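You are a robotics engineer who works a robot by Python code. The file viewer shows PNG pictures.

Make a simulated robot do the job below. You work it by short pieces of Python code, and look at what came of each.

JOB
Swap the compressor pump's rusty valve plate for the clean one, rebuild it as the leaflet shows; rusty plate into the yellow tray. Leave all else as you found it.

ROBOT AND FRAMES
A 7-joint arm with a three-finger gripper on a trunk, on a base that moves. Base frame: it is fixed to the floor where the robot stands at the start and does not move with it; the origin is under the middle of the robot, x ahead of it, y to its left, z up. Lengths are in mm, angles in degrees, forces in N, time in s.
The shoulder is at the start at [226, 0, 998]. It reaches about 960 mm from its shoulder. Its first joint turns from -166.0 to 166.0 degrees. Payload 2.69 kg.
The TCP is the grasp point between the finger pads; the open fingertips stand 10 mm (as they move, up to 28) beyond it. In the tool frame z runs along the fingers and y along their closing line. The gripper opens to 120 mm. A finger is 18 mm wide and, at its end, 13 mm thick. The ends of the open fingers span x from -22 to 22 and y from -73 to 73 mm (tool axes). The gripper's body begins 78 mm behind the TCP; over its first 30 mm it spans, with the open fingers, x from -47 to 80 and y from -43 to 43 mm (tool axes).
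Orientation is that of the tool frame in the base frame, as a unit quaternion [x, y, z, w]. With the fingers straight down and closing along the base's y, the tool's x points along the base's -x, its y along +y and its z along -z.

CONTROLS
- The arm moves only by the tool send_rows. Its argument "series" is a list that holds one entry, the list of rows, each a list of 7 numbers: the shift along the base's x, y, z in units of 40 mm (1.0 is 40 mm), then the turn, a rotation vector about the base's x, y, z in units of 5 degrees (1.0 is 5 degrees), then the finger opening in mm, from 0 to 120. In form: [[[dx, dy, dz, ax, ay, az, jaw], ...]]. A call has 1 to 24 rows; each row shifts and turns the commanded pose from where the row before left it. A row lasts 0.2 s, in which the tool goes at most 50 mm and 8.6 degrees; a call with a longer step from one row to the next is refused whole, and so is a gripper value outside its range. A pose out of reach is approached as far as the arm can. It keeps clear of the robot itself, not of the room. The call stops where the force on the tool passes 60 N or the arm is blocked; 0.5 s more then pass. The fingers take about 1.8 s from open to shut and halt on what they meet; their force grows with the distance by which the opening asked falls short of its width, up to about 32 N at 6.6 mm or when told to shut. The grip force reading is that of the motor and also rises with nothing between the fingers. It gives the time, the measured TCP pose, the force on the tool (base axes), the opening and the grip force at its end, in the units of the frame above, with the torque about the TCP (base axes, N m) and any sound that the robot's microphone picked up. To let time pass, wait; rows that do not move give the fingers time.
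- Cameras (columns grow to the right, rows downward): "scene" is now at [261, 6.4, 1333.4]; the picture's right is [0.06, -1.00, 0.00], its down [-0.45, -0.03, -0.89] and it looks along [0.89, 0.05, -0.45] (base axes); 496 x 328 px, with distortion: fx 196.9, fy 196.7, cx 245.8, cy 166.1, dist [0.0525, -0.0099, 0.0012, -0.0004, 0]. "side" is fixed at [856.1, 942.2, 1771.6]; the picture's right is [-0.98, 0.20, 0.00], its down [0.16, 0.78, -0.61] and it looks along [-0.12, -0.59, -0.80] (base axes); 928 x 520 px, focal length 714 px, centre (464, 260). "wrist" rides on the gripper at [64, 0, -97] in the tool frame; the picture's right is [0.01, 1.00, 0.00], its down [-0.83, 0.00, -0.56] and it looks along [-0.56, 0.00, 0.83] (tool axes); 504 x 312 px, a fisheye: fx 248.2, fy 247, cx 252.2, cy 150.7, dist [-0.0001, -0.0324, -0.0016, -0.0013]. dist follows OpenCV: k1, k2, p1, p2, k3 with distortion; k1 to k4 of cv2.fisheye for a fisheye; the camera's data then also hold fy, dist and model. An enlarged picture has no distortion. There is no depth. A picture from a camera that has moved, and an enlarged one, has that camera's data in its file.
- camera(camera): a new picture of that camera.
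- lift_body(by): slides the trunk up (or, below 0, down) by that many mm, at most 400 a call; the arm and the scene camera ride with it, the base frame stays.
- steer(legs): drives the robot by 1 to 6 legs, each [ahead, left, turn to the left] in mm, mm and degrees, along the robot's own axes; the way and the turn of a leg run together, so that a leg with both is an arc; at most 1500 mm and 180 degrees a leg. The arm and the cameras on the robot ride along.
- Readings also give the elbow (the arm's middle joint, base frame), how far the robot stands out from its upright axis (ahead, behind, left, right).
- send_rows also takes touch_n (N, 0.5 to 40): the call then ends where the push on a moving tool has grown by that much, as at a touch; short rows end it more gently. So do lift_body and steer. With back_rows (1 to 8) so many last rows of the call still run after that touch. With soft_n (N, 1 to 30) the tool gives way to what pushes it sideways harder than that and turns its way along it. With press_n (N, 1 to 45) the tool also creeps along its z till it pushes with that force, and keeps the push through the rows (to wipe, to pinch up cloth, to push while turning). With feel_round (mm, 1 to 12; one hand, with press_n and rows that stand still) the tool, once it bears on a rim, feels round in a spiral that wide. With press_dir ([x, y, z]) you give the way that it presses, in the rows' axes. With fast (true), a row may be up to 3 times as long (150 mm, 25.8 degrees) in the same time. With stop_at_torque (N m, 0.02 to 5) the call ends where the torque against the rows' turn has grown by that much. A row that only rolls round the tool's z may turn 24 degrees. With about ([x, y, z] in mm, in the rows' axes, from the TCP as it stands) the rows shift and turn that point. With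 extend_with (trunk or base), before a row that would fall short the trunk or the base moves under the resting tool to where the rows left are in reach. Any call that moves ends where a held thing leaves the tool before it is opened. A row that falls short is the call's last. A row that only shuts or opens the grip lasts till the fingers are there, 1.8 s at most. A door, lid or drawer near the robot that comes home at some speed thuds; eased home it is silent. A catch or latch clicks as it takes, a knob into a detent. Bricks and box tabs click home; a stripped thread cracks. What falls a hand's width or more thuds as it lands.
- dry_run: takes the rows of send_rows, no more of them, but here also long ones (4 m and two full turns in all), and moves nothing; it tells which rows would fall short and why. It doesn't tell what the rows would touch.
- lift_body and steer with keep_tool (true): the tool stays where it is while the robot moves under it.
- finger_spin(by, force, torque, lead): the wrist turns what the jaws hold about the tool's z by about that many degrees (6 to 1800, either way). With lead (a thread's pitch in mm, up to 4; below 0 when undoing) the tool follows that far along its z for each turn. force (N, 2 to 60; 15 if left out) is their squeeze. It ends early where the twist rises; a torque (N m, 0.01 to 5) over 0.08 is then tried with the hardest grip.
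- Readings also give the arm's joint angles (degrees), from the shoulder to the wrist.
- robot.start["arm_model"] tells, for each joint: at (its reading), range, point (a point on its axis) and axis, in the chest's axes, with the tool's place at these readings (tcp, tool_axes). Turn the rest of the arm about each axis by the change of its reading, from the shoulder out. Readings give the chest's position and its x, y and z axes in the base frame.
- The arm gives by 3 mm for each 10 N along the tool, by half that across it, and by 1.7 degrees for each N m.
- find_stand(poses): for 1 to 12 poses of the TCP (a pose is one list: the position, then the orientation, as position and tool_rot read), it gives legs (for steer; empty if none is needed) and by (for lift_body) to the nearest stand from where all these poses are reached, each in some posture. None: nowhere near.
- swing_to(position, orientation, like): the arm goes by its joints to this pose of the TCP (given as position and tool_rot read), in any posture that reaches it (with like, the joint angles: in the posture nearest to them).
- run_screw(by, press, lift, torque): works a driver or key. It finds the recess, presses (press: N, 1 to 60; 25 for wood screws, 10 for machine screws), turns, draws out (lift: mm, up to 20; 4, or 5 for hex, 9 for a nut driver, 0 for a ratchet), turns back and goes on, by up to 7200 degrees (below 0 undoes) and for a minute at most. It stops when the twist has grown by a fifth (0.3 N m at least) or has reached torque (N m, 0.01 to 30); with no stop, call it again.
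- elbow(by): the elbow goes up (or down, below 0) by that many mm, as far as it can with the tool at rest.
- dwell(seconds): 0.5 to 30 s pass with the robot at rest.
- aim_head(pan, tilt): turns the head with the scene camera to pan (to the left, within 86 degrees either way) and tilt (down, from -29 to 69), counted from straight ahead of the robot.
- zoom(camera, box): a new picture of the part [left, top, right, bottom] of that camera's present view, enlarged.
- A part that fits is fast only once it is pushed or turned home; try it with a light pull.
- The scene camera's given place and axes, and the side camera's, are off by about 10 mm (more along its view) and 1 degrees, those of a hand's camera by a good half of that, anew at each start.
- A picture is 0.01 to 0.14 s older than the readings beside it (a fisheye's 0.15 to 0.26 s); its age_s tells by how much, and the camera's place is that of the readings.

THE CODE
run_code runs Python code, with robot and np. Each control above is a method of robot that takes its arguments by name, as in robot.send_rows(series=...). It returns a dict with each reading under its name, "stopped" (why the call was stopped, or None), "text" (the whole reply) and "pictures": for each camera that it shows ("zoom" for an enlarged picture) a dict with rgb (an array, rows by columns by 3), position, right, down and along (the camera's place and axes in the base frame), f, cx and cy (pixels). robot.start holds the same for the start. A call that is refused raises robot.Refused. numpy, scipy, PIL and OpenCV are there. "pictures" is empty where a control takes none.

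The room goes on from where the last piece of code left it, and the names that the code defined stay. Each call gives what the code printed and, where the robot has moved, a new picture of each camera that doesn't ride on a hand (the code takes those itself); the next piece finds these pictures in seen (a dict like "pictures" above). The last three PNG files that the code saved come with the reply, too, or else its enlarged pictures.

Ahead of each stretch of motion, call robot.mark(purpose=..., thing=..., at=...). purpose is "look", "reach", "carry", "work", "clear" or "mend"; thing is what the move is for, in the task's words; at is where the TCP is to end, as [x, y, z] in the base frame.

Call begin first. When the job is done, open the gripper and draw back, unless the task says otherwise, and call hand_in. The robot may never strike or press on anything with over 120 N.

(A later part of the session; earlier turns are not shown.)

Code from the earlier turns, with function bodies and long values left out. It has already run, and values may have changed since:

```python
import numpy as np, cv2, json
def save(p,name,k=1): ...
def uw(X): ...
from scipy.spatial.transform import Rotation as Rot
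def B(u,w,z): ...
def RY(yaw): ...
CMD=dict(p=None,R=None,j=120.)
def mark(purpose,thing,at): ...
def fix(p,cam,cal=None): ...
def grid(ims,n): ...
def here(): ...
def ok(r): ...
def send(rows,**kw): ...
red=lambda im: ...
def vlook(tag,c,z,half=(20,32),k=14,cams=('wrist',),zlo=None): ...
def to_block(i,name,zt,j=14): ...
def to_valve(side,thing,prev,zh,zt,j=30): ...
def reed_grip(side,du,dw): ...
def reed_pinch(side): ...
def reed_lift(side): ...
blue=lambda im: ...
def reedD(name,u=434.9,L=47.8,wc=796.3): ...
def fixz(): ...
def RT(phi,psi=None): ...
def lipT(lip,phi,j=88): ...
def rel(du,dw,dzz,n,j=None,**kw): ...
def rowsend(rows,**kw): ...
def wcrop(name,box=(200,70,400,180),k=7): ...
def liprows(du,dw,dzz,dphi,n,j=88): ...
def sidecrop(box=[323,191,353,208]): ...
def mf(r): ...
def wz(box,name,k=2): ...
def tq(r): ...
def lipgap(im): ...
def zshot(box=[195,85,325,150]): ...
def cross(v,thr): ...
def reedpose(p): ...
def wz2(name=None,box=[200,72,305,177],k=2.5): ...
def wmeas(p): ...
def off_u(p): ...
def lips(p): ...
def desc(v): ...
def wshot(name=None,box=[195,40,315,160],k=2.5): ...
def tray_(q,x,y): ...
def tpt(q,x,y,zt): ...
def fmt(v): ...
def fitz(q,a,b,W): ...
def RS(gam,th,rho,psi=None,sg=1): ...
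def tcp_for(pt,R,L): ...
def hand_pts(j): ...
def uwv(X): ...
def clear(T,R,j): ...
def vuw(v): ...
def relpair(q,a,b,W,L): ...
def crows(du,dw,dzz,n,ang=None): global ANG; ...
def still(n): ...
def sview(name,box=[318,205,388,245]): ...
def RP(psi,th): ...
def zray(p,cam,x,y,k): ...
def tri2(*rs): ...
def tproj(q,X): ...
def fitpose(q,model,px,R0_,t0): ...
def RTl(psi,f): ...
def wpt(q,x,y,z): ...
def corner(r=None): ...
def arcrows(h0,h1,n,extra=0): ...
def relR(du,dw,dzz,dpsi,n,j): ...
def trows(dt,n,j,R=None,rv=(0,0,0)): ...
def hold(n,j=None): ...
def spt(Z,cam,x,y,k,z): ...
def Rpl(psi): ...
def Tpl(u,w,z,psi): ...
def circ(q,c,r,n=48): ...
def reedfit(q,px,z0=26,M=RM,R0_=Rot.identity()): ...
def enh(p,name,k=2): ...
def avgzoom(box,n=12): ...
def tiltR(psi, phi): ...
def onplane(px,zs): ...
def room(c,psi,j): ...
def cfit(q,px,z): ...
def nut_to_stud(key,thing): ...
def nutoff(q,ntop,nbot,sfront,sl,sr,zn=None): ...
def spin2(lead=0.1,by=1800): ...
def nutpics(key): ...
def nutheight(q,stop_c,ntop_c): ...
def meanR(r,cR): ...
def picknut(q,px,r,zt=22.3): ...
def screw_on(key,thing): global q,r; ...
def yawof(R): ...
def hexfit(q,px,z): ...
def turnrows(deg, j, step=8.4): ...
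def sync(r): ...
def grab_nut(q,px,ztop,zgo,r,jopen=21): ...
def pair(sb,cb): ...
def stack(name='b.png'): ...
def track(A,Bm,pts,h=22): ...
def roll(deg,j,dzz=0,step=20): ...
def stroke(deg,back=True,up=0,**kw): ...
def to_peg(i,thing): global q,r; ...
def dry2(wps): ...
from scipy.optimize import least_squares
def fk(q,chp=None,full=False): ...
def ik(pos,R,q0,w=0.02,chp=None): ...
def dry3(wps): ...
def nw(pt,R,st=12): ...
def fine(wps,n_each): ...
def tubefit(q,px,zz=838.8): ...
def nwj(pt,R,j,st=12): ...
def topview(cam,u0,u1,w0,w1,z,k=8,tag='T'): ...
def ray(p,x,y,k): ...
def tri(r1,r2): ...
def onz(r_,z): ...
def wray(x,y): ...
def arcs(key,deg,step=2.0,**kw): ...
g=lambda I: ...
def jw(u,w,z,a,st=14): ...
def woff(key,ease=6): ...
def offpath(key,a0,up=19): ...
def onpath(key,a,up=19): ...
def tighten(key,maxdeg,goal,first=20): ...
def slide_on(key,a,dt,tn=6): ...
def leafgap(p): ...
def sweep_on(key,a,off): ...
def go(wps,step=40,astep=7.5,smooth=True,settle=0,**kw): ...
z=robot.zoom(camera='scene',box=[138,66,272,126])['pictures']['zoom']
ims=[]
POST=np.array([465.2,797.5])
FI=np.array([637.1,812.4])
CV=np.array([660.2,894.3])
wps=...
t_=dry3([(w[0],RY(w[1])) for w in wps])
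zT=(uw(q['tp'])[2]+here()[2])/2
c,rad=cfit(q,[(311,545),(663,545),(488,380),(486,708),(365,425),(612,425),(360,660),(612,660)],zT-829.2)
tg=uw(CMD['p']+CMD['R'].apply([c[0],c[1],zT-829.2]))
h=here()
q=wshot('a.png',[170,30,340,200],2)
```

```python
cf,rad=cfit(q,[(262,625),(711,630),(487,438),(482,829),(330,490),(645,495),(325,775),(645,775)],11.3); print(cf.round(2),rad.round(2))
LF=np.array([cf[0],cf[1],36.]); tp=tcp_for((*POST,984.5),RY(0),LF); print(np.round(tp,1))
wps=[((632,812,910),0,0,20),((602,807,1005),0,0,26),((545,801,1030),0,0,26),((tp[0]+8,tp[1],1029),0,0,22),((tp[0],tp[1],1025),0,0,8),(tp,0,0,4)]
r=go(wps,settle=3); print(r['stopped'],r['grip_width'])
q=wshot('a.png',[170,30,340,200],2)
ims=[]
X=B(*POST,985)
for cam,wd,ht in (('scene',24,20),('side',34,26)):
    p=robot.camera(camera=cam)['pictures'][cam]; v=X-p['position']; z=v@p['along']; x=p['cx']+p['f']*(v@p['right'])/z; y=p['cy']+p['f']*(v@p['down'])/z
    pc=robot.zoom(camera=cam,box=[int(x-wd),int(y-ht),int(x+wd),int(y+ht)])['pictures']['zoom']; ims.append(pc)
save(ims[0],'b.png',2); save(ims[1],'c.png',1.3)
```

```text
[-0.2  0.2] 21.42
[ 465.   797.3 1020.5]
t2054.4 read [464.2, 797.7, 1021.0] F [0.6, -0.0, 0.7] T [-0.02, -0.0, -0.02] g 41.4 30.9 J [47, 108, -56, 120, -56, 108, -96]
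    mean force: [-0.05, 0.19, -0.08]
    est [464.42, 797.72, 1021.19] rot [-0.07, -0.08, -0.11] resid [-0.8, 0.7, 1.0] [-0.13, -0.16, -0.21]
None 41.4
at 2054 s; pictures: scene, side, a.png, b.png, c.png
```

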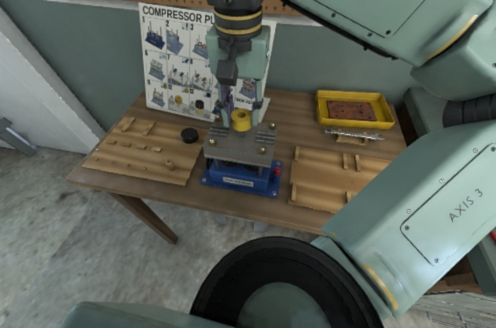

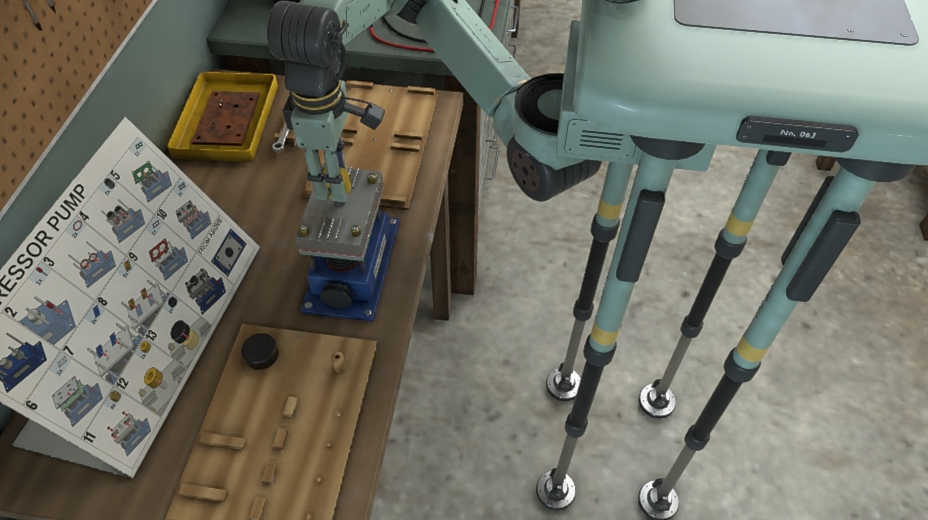

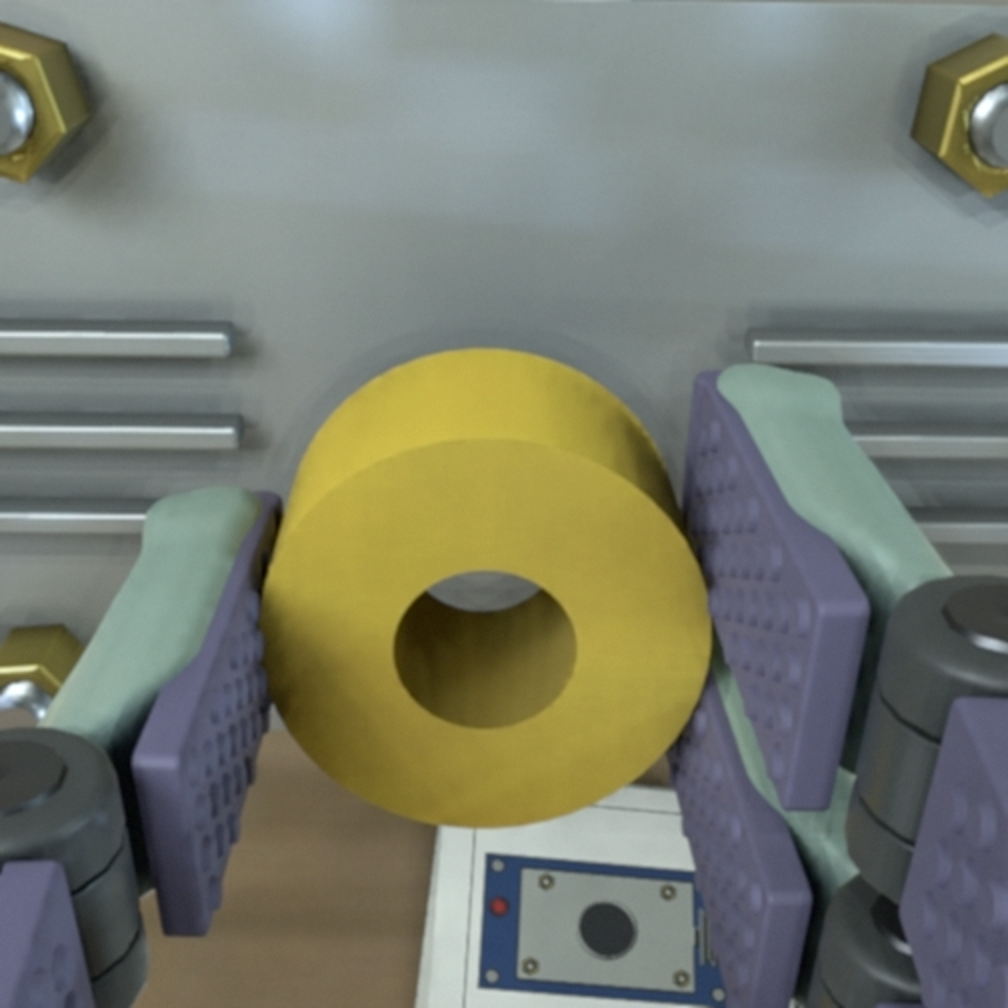

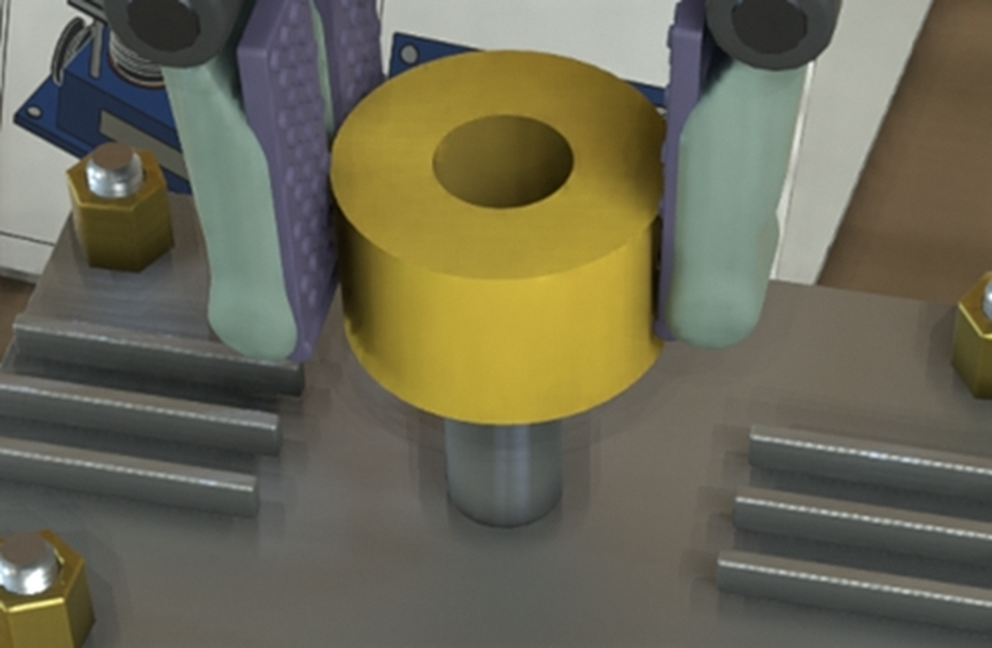

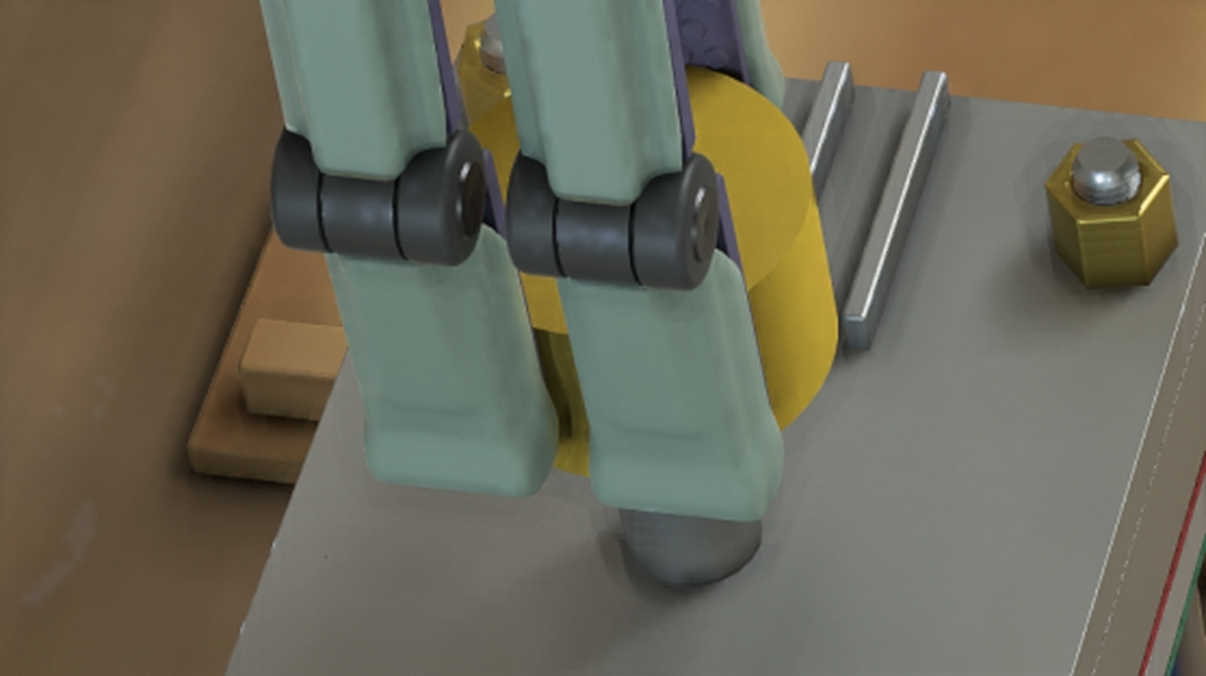

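```python
zh=(uw(q['tp'])[2]+here()[2])/2-959.3
e1,e2=tpt(q,231,344,zh),tpt(q,754,350,zh); m1,m2=tpt(q,238,436,zh),tpt(q,900,445,zh)
post_t=np.array([m1[0]+(m2[0]-m1[0])*(0-m1[1])/(m2[1]-m1[1]),(e1[1]+e2[1])/2]); print(e1.round(1),e2.round(1),m1.round(1),m2.round(1),'post in tool',post_t.round(2),'by kinematics',CMD['R'].inv().apply(B(*POST,979.5)-CMD['p']).round(2))
o=(post_t+CMD['R'].inv().apply(B(*POST,979.5)-CMD['p'])[:2])/2-cf; print(o.round(2))
if np.linalg.norm(o)<2.5:
    mark('work','yellow filter onto the post',(*POST,989.3))
    r=send(trows([o[0],o[1],3],1,0)+trows([0,0,31],11,0),touch_n=5); print(here())
    r=send(hold(2,0)); q=wshot('a.png',[170,30,340,200],2)
```

```text
[ 13.  -30.4  62.3] [12.6 33.5 62.3] [  1.3 -30.7  62.3] [ 0.4 53.8 62.3] post in tool [1.  1.5] by kinematics [ 0.3  0.8 41.7]
[0.9 1. ]
t2057.6 read [464.9, 797.8, 989.6] F [-0.9, 0.4, 0.7] T [-0.04, 0.01, -0.03] g 41.4 30.5 J [50, 109, -60, 124, -57, 102, -98]
    stopped in row 12: the force on the tool changed by as much as was asked; the commanded pose now lies on the row's line, as far along as the tool got
    est [465.26, 797.66, 989.46] rot [-0.1, -0.07, -0.14] resid [-0.1, 0.8, 2.3] [-0.09, 0.05, -0.1]
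[465.3 797.7 989.5]
t2058.1 read [464.9, 797.8, 989.6] F [0.3, -0.2, 1.6] T [-0.0, -0.01, 0.0] g 41.4 30.6 J [50, 109, -60, 124, -57, 102, -98]
    mean force: [0.33, -0.23, 0.59]
    est [465.26, 797.66, 989.46] rot [-0.1, -0.07, -0.14] resid [0.0, -0.0, -0.0] [-0.07, -0.04, -0.07]
at 2058 s; pictures: scene, side, a.png
```

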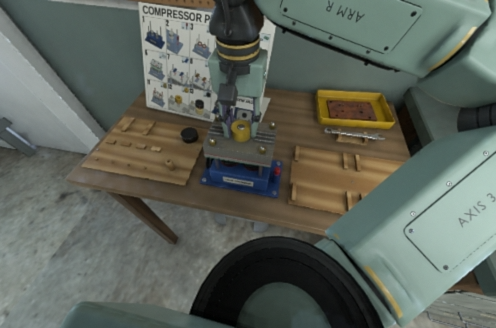

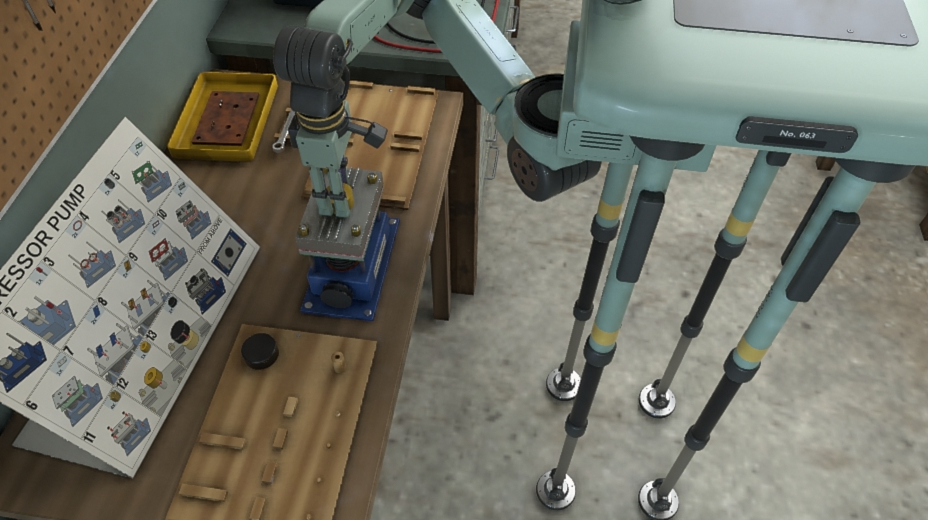

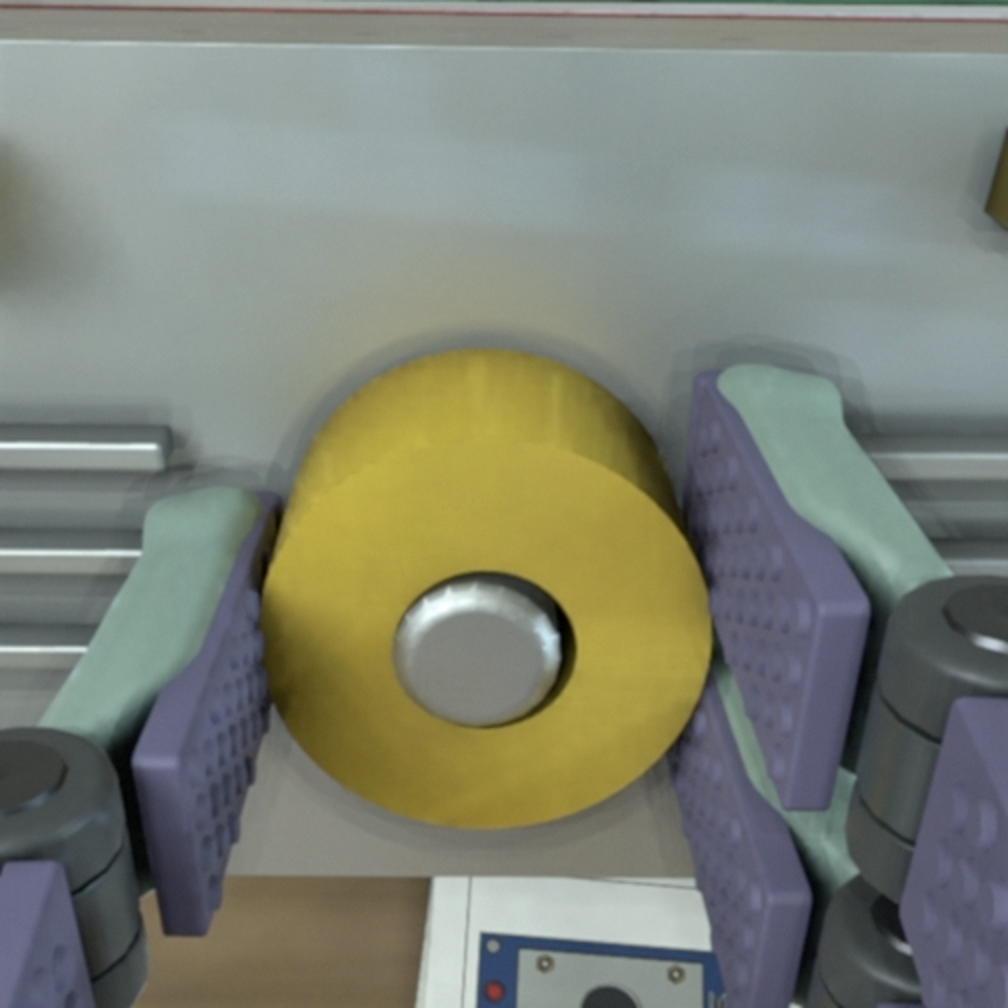

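```python
mark('clear','yellow filter',(*POST,1025))
r=send(rel(-0.9,0,0,1,0)+hold(1,54)); h=here()
mark('reach','black cover',(*CV,836.2))
wps=[((h[0],h[1],1012),0,56,12),((h[0]+25,h[1]+8,1030),0,66,24),((565,850,1028),0,66,40),((640,885,960),0,66,40),((CV[0],CV[1],900),0,66,32),((CV[0],CV[1],874),0,66,14)]
r=ok(go(wps,settle=3))
q=wshot('a.png',[170,20,340,190],2); print(uw(q['tp']))
z=robot.zoom(camera='side',box=[300,165,390,230])['pictures']['zoom']; save(z,'b.png',1.3)
```

```text
t2058.8 read [465.7, 798.1, 989.4] F [-0.5, -0.6, 0.1] T [-0.0, 0.02, 0.02] g 53.6 0.1 J [50, 109, -60, 124, -57, 102, -98]
    est [464.68, 797.88, 989.28] rot [-0.12, -0.09, -0.15] resid [0.6, 0.4, -0.3] [-0.08, -0.08, -0.03]
t2062.7 read [660.2, 893.0, 873.2] F [0.0, 0.4, -0.7] T [0.01, 0.01, -0.02] g 66.7 0.0 J [15, 106, -88, 99, -73, 90, -96]
    mean force: [-0.14, -0.21, -0.4]
    est [660.22, 893.21, 873.6] rot [0.12, 0.05, 0.12] resid [0.0, -1.6, -0.6] [0.23, 0.09, 0.22]
[660.3 892.5 873.6]
at 2063 s; pictures: scene, side, a.png, b.png
```

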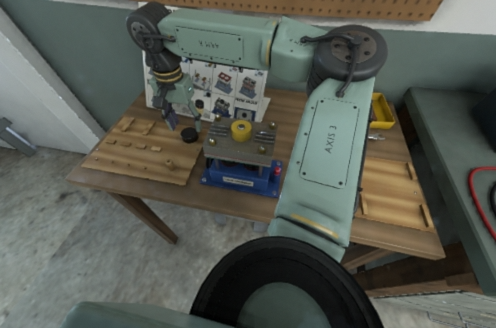

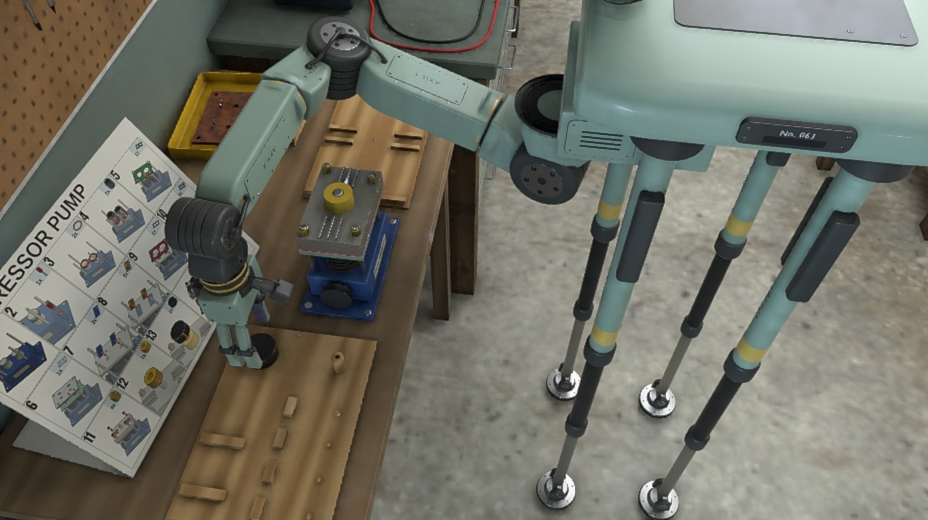

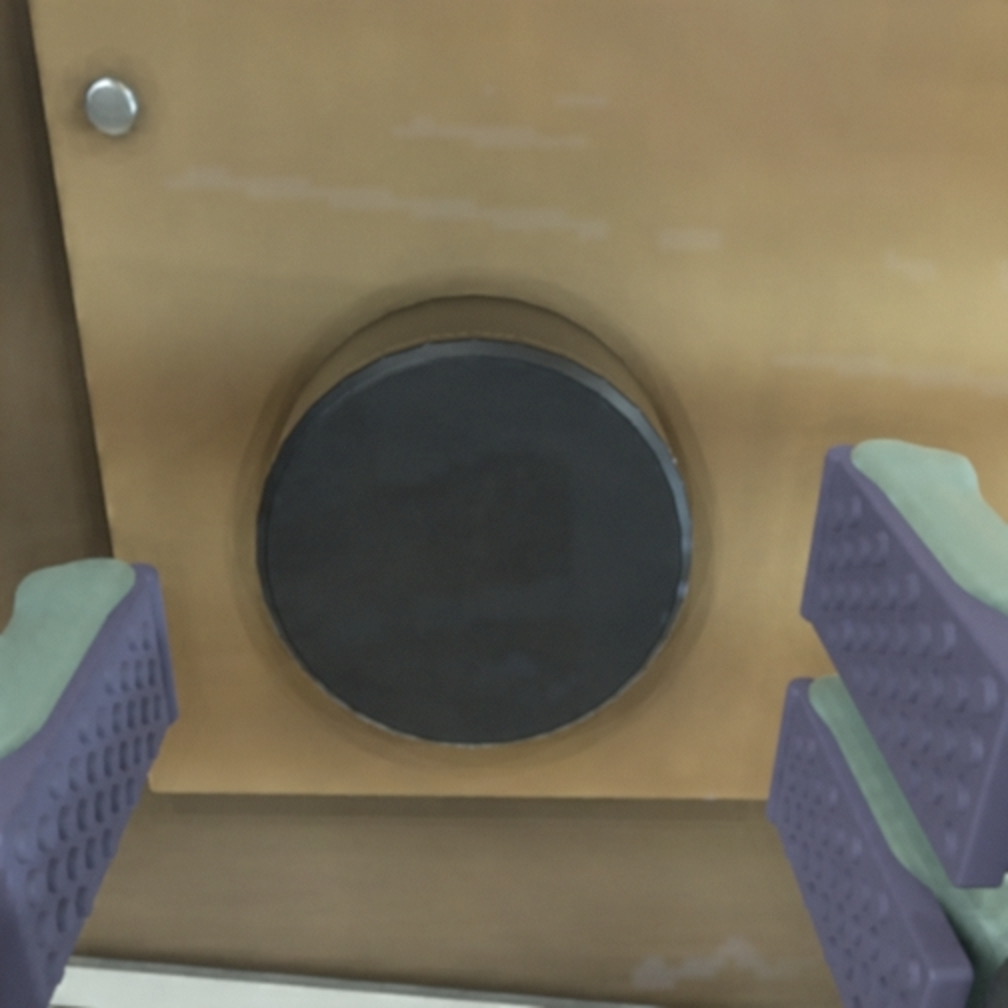

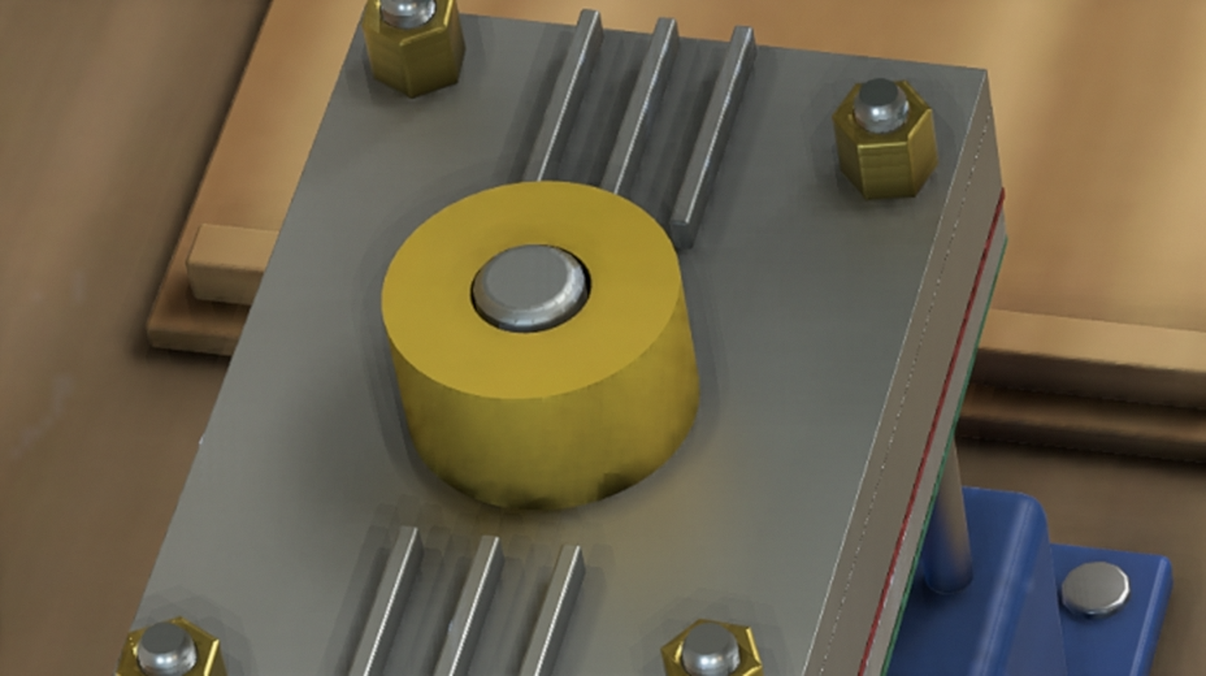

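```python
zT=(uw(q['tp'])[2]+here()[2])/2
c,rad=cfit(q,[(267,540),(682,540),(474,355),(472,742),(325,410),(622,405),(325,685),(622,685)],zT-826.5); print(c.round(2),rad.round(2))
tg=uw(CMD['p']+CMD['R'].apply([c[0],c[1],zT-826.5])); print(tg.round(2))
r=ok(go([((tg[0],tg[1],853),0,66,20),((tg[0],tg[1],836.4),0,66,9)],smooth=False))
r=ok(send(hold(3,0)))
mark('carry','black cover onto the filter',(*POST,993))
h=here(); r=ok(go([((h[0],h[1],h[2]+4),None,0,4),((h[0],h[1],h[2]+20),None,0,8)],smooth=False,settle=2))
q=wshot('a.png',[170,30,340,200],2)
```

```text
[-0.7 -0.7] 25.07
[659.6 893.8 826.5]
t2064.0 read [660.2, 892.9, 836.4] F [0.5, 0.0, -0.4] T [-0.01, -0.03, -0.04] g 66.7 0.0 J [15, 104, -91, 101, -76, 87, -96]
    est [659.34, 893.56, 836.25] rot [0.08, 0.03, 0.09] resid [-0.5, -0.5, -0.3] [0.24, 0.08, 0.24]
t2065.3 read [660.2, 893.0, 836.2] F [0.2, -0.5, 0.0] T [0.01, -0.01, 0.0] g 51.4 31.5 J [15, 104, -91, 101, -76, 87, -96]
    mean force: [-0.02, 0.19, -0.05]
    est [659.34, 893.56, 836.25] rot [0.08, 0.03, 0.09] resid [-0.2, -0.2, -0.3] [0.15, 0.05, 0.15]
t2066.4 read [661.2, 893.4, 855.7] F [0.4, -0.0, 0.0] T [0.01, 0.02, -0.02] g 51.4 30.4 J [15, 105, -89, 100, -75, 88, -96]
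    mean force: [-0.51, 0.03, -0.02]
    est [659.85, 893.33, 855.93] rot [0.13, 0.07, 0.13] resid [1.2, -0.6, -0.8] [0.17, 0.14, 0.18]
at 2066 s; pictures: scene, side, a.png
```

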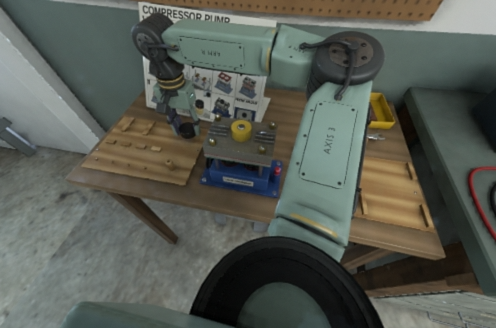

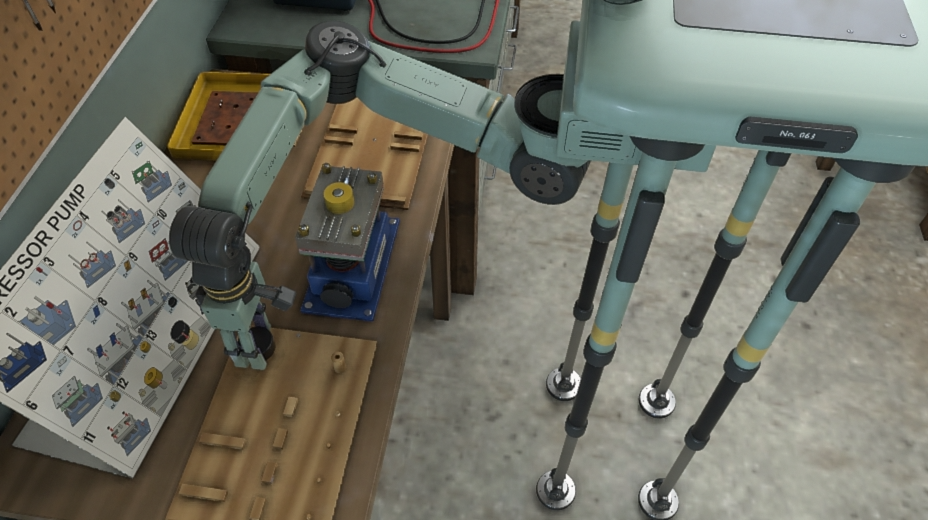

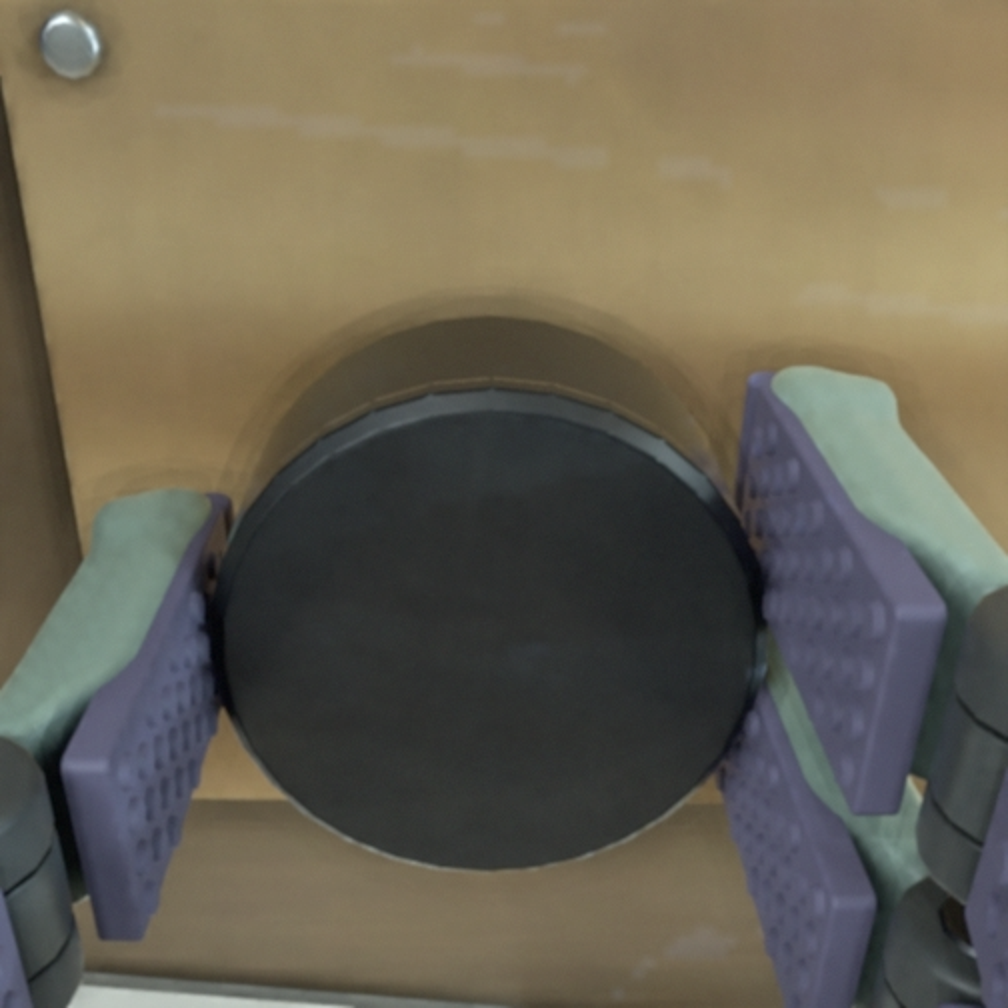

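```python
cf,rad=cfit(q,[(223,640),(757,640),(490,411),(490,868),(300,480),(682,480),(300,805),(682,802)],9.8); print(cf.round(2),rad.round(2))
LF=np.array([cf[0],cf[1],31.7]); tp=tcp_for((*POST,984),RY(0),LF); print(np.round(tp,1))
wps=[((652,888,905),0,0,20),((610,862,1000),0,0,26),((548,830,1026),0,0,26),((tp[0]+8,tp[1]+3,1025),0,0,22),((tp[0],tp[1],1020),0,0,8),(tp,0,0,4)]
r=go(wps,settle=3); print(r['stopped'],r['grip_width'])
q=wshot('a.png',[170,30,340,200],2)
def pumpzoom(zc=980):
    ims=[]; X=B(*POST,zc)
    for cam,wd,ht in (('scene',24,20),('side',34,26)):
        p=robot.camera(camera=cam)['pictures'][cam]; v=X-p['position']; z=v@p['along']; x=p['cx']+p['f']*(v@p['right'])/z; y=p['cy']+p['f']*(v@p['down'])/z
        pc=robot.zoom(camera=cam,box=[int(x-wd),int(y-ht),int(x+wd),int(y+ht)])['pictures']['zoom']; ims.append(pc)
    save(ims[0],'b.png',2); save(ims[1],'c.png',1.3); return ims
ims=pumpzoom(985)
```

```text
[-0.8  0.6] 25.03
[ 464.6  796.7 1015.7]
t2071.3 read [464.0, 796.9, 1017.8] F [0.3, 0.8, 5.4] T [0.08, 0.14, -0.01] g 51.9 30.8 J [49, 111, -58, 120, -55, 105, -99]
    mean force: [-0.03, 0.17, 5.9]
    est [464.57, 796.66, 1015.7] rot [-0.0, -0.0, 0.0] (loaded)
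None 51.9
at 2071 s; pictures: scene, side, a.png, b.png, c.png
```

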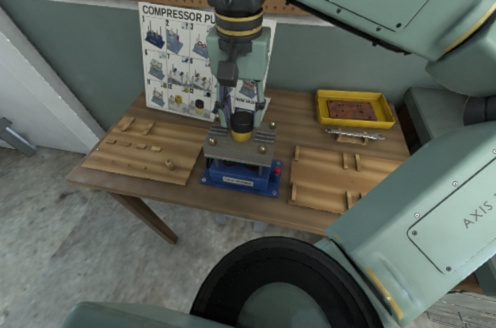

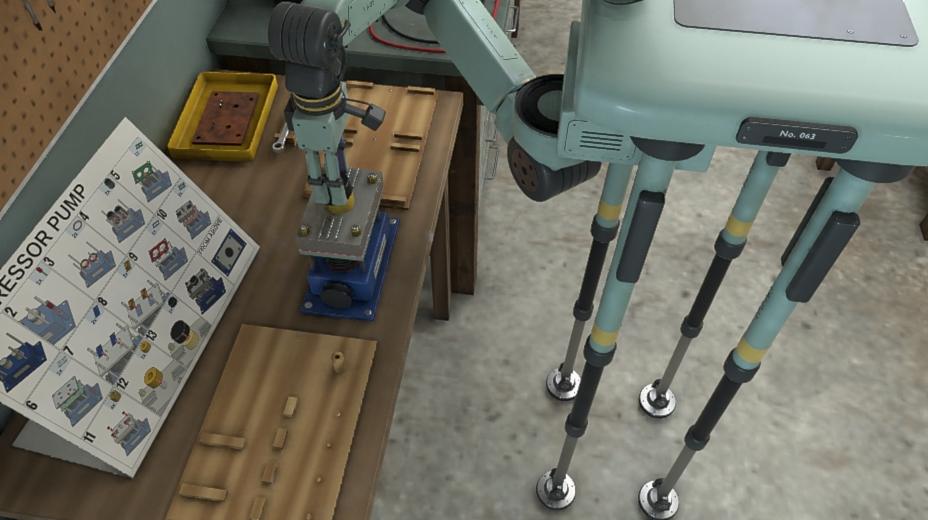

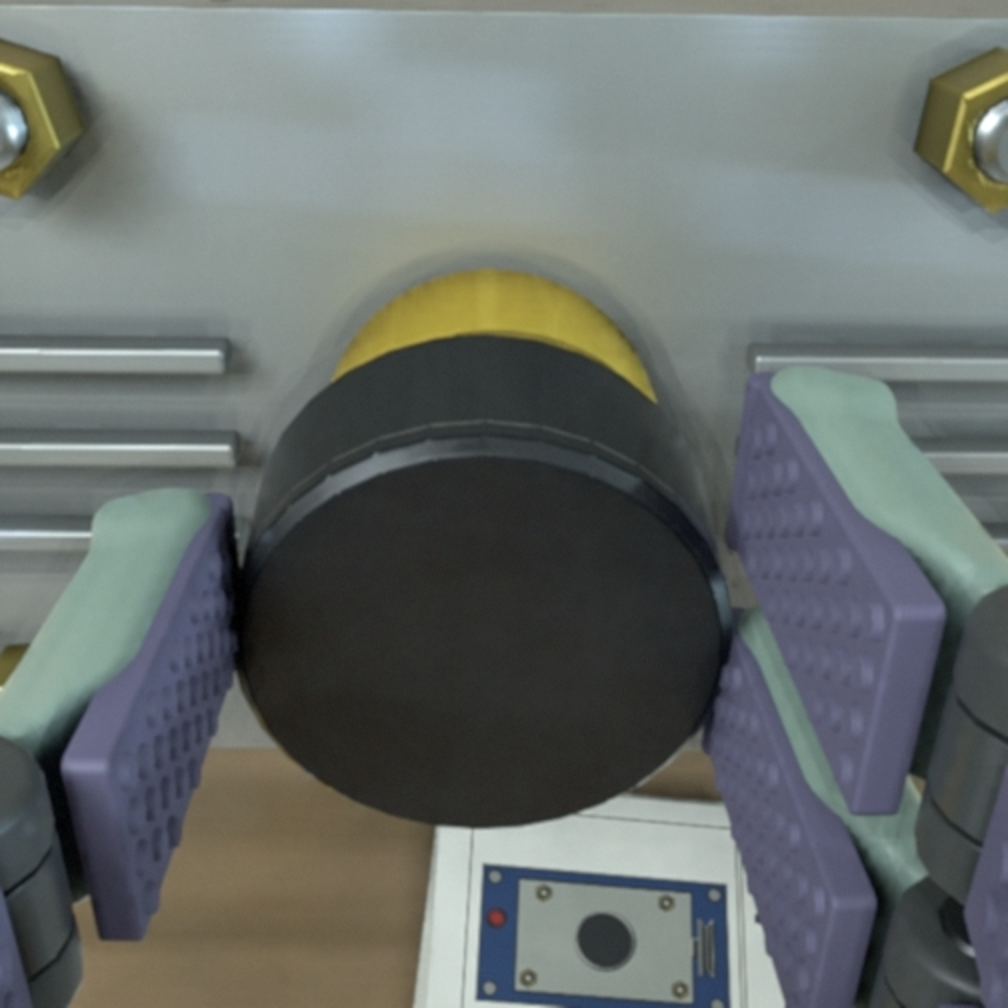

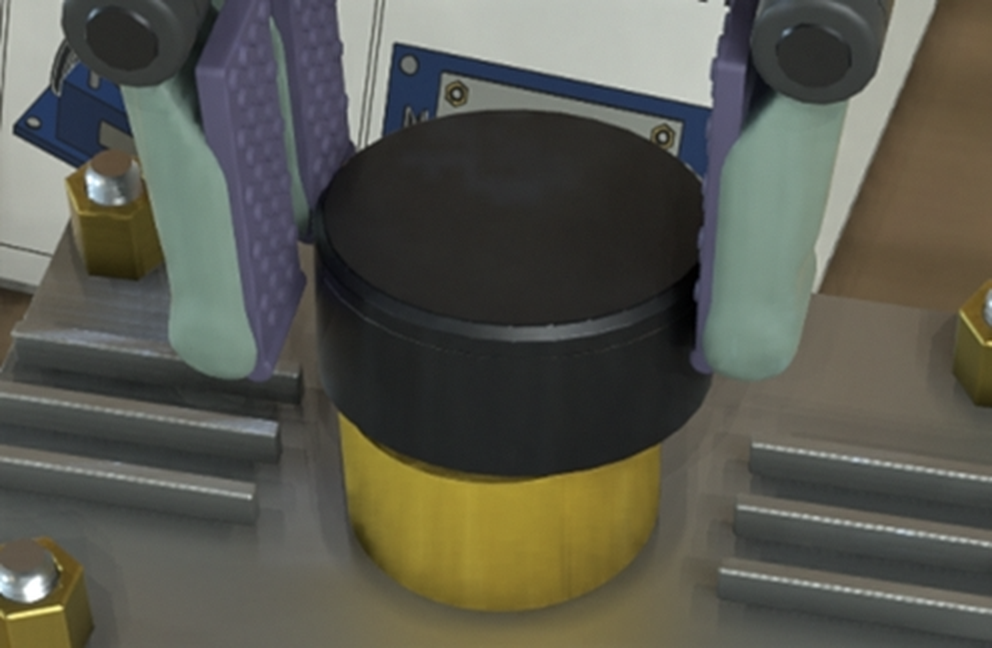

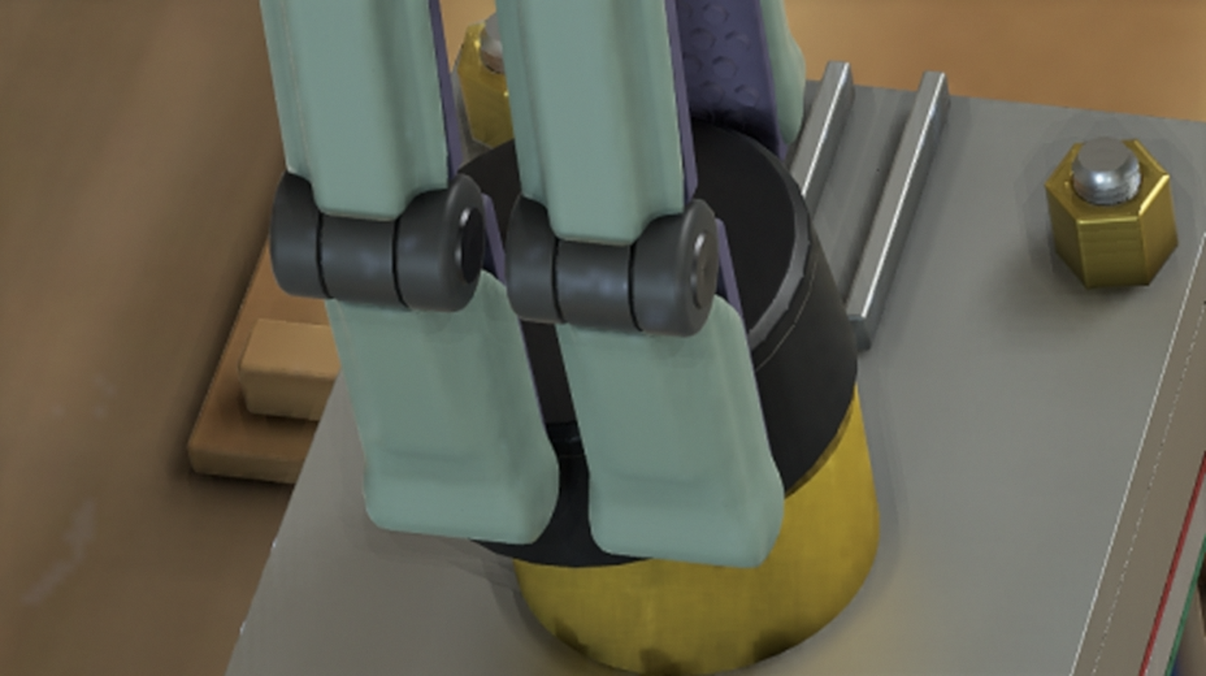

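```python
zc_,zs_=fix(ims[0],'scene'),fix(ims[1],'side')
def capfit(obs,x0):
    # obs: (ray, radius, depth below top)
    def f(x):
        C=B(*x[:3]); n=Rot.from_rotvec(B(x[3],x[4],0),degrees=True).apply([0,0,1.]); out=[]
        for (o,d),rad,dep in obs:
            P0=C-dep*n; X=o+d*((P0-o)@n)/(d@n); out.append(np.linalg.norm(X-P0)-rad)
        return np.array(out)
    s=least_squares(f,x0); n=vuw(Rot.from_rotvec(B(s.x[3],s.x[4],0),degrees=True).apply([0,0,1.])); print('top centre',s.x[:3].round(2),'normal',n.round(3),'rms',np.sqrt((s.fun**2).mean()).round(2)); print(s.fun.round(1)); return s.x[:3],n
obs=[(wray(*p),25.05,0) for p in [(243,640),(722,640),(487,457),(482,826),(310,520),(660,520),(310,768),(655,766)]]+[(wray(*p),26,22) for p in [(487,335),(400,348),(570,350)]]
obs+=[(ray(zc_,*p,2),25.05,0) for p in [(322,218),(520,110),(520,327),(380,140),(380,292),(650,140),(655,295)]]+[(ray(zc_,*p,2),26,22) for p in [(520,477),(400,447),(640,452)]]
obs+=[(ray(zs_,*p,1.3),25.05,0) for p in [(797,230),(760,150),(760,325)]]+[(ray(zs_,*p,1.3),26,22) for p in [(570,567),(830,450),(795,488)]]
Cc,nc=capfit(obs,[465,797,1001,0,0]); print('tilt deg',np.degrees(np.arcsin(nc[:2])).round(1),'TCP',uw(q['tp']).round(1),uw(r['position']).round(1))
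print('bottom centre',(Cc-22*nc).round(2))
```

```text
top centre [463.7 804.8 996.5] normal [0.  0.2 1. ] rms 0.4
[ 0.6 -0.6 -0.1 -0.   0.  -0.8  0.1 -0.6  0.2  0.4  0.1  0.4  0.3  0.3  0.5  0.1 -0.2 -0.5  0.1 -0.8 -0.3 -0.2 -0.4  0.2  0.4  0.5  0.5]
tilt deg [0.4 8.8] TCP [ 462.9  796.7 1018.7] [ 464.   796.9 1017.8]
bottom centre [463.5 801.4 974.8]
at 2071 s; pictures: none, as the robot has not moved
```

```python
Pm=(q['tp']+np.array(r['position']))/2; Rm=meanR(r,q['tR'])
Lb=Rm.inv().apply(B(*(Cc-22*nc))-Pm); Ln=Rm.inv().apply(B(*nc)); print(Lb.round(1),Ln.round(3))
def levelR(R,Ln):
    n=R.apply(Ln); ax=np.cross(n,[0,0,1.]); return Rot.from_rotvec(ax/np.linalg.norm(ax)*np.arcsin(np.linalg.norm(ax)))*R
Rc=levelR(RY(0),Ln); tp=tcp_for((*POST,981),Rc,Lb); print(np.round(tp,1))
h=here(); wps=[((h[0],h[1],h[2]+5),None,0,2.5),(tp,Rc,0,3)]
print(dry3([(w[0],CMD['R'] if w[1] is None else w[1]) for w in wps]))
mark('mend','black cover, slipped askew in the fingers',tp)
r=go(wps,astep=2.5,settle=3); print(r['stopped'],r['grip_width'])
q=wshot('a.png',[170,30,340,200],2); ims=pumpzoom(985)
```

```text
[-4.6 -0.  43.5] [-0.2  0.  -1. ]
[ 464.8  786.3 1023.2]
every row is in reach
t2073.6 read [466.3, 786.5, 1024.0] F [-0.8, 0.1, 0.6] T [-0.01, -0.02, -0.01] g 51.9 31.2 J [52, 112, -53, 126, -58, 102, -96]
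    mean force: [-0.3, 0.1, -0.04]
    est [465.35, 786.88, 1023.96] rot [-8.69, 0.68, -0.1] resid [0.8, 0.8, 1.0] [0.23, 0.14, -0.18]
None 51.9
at 2074 s; pictures: scene, side, a.png, b.png, c.png
```

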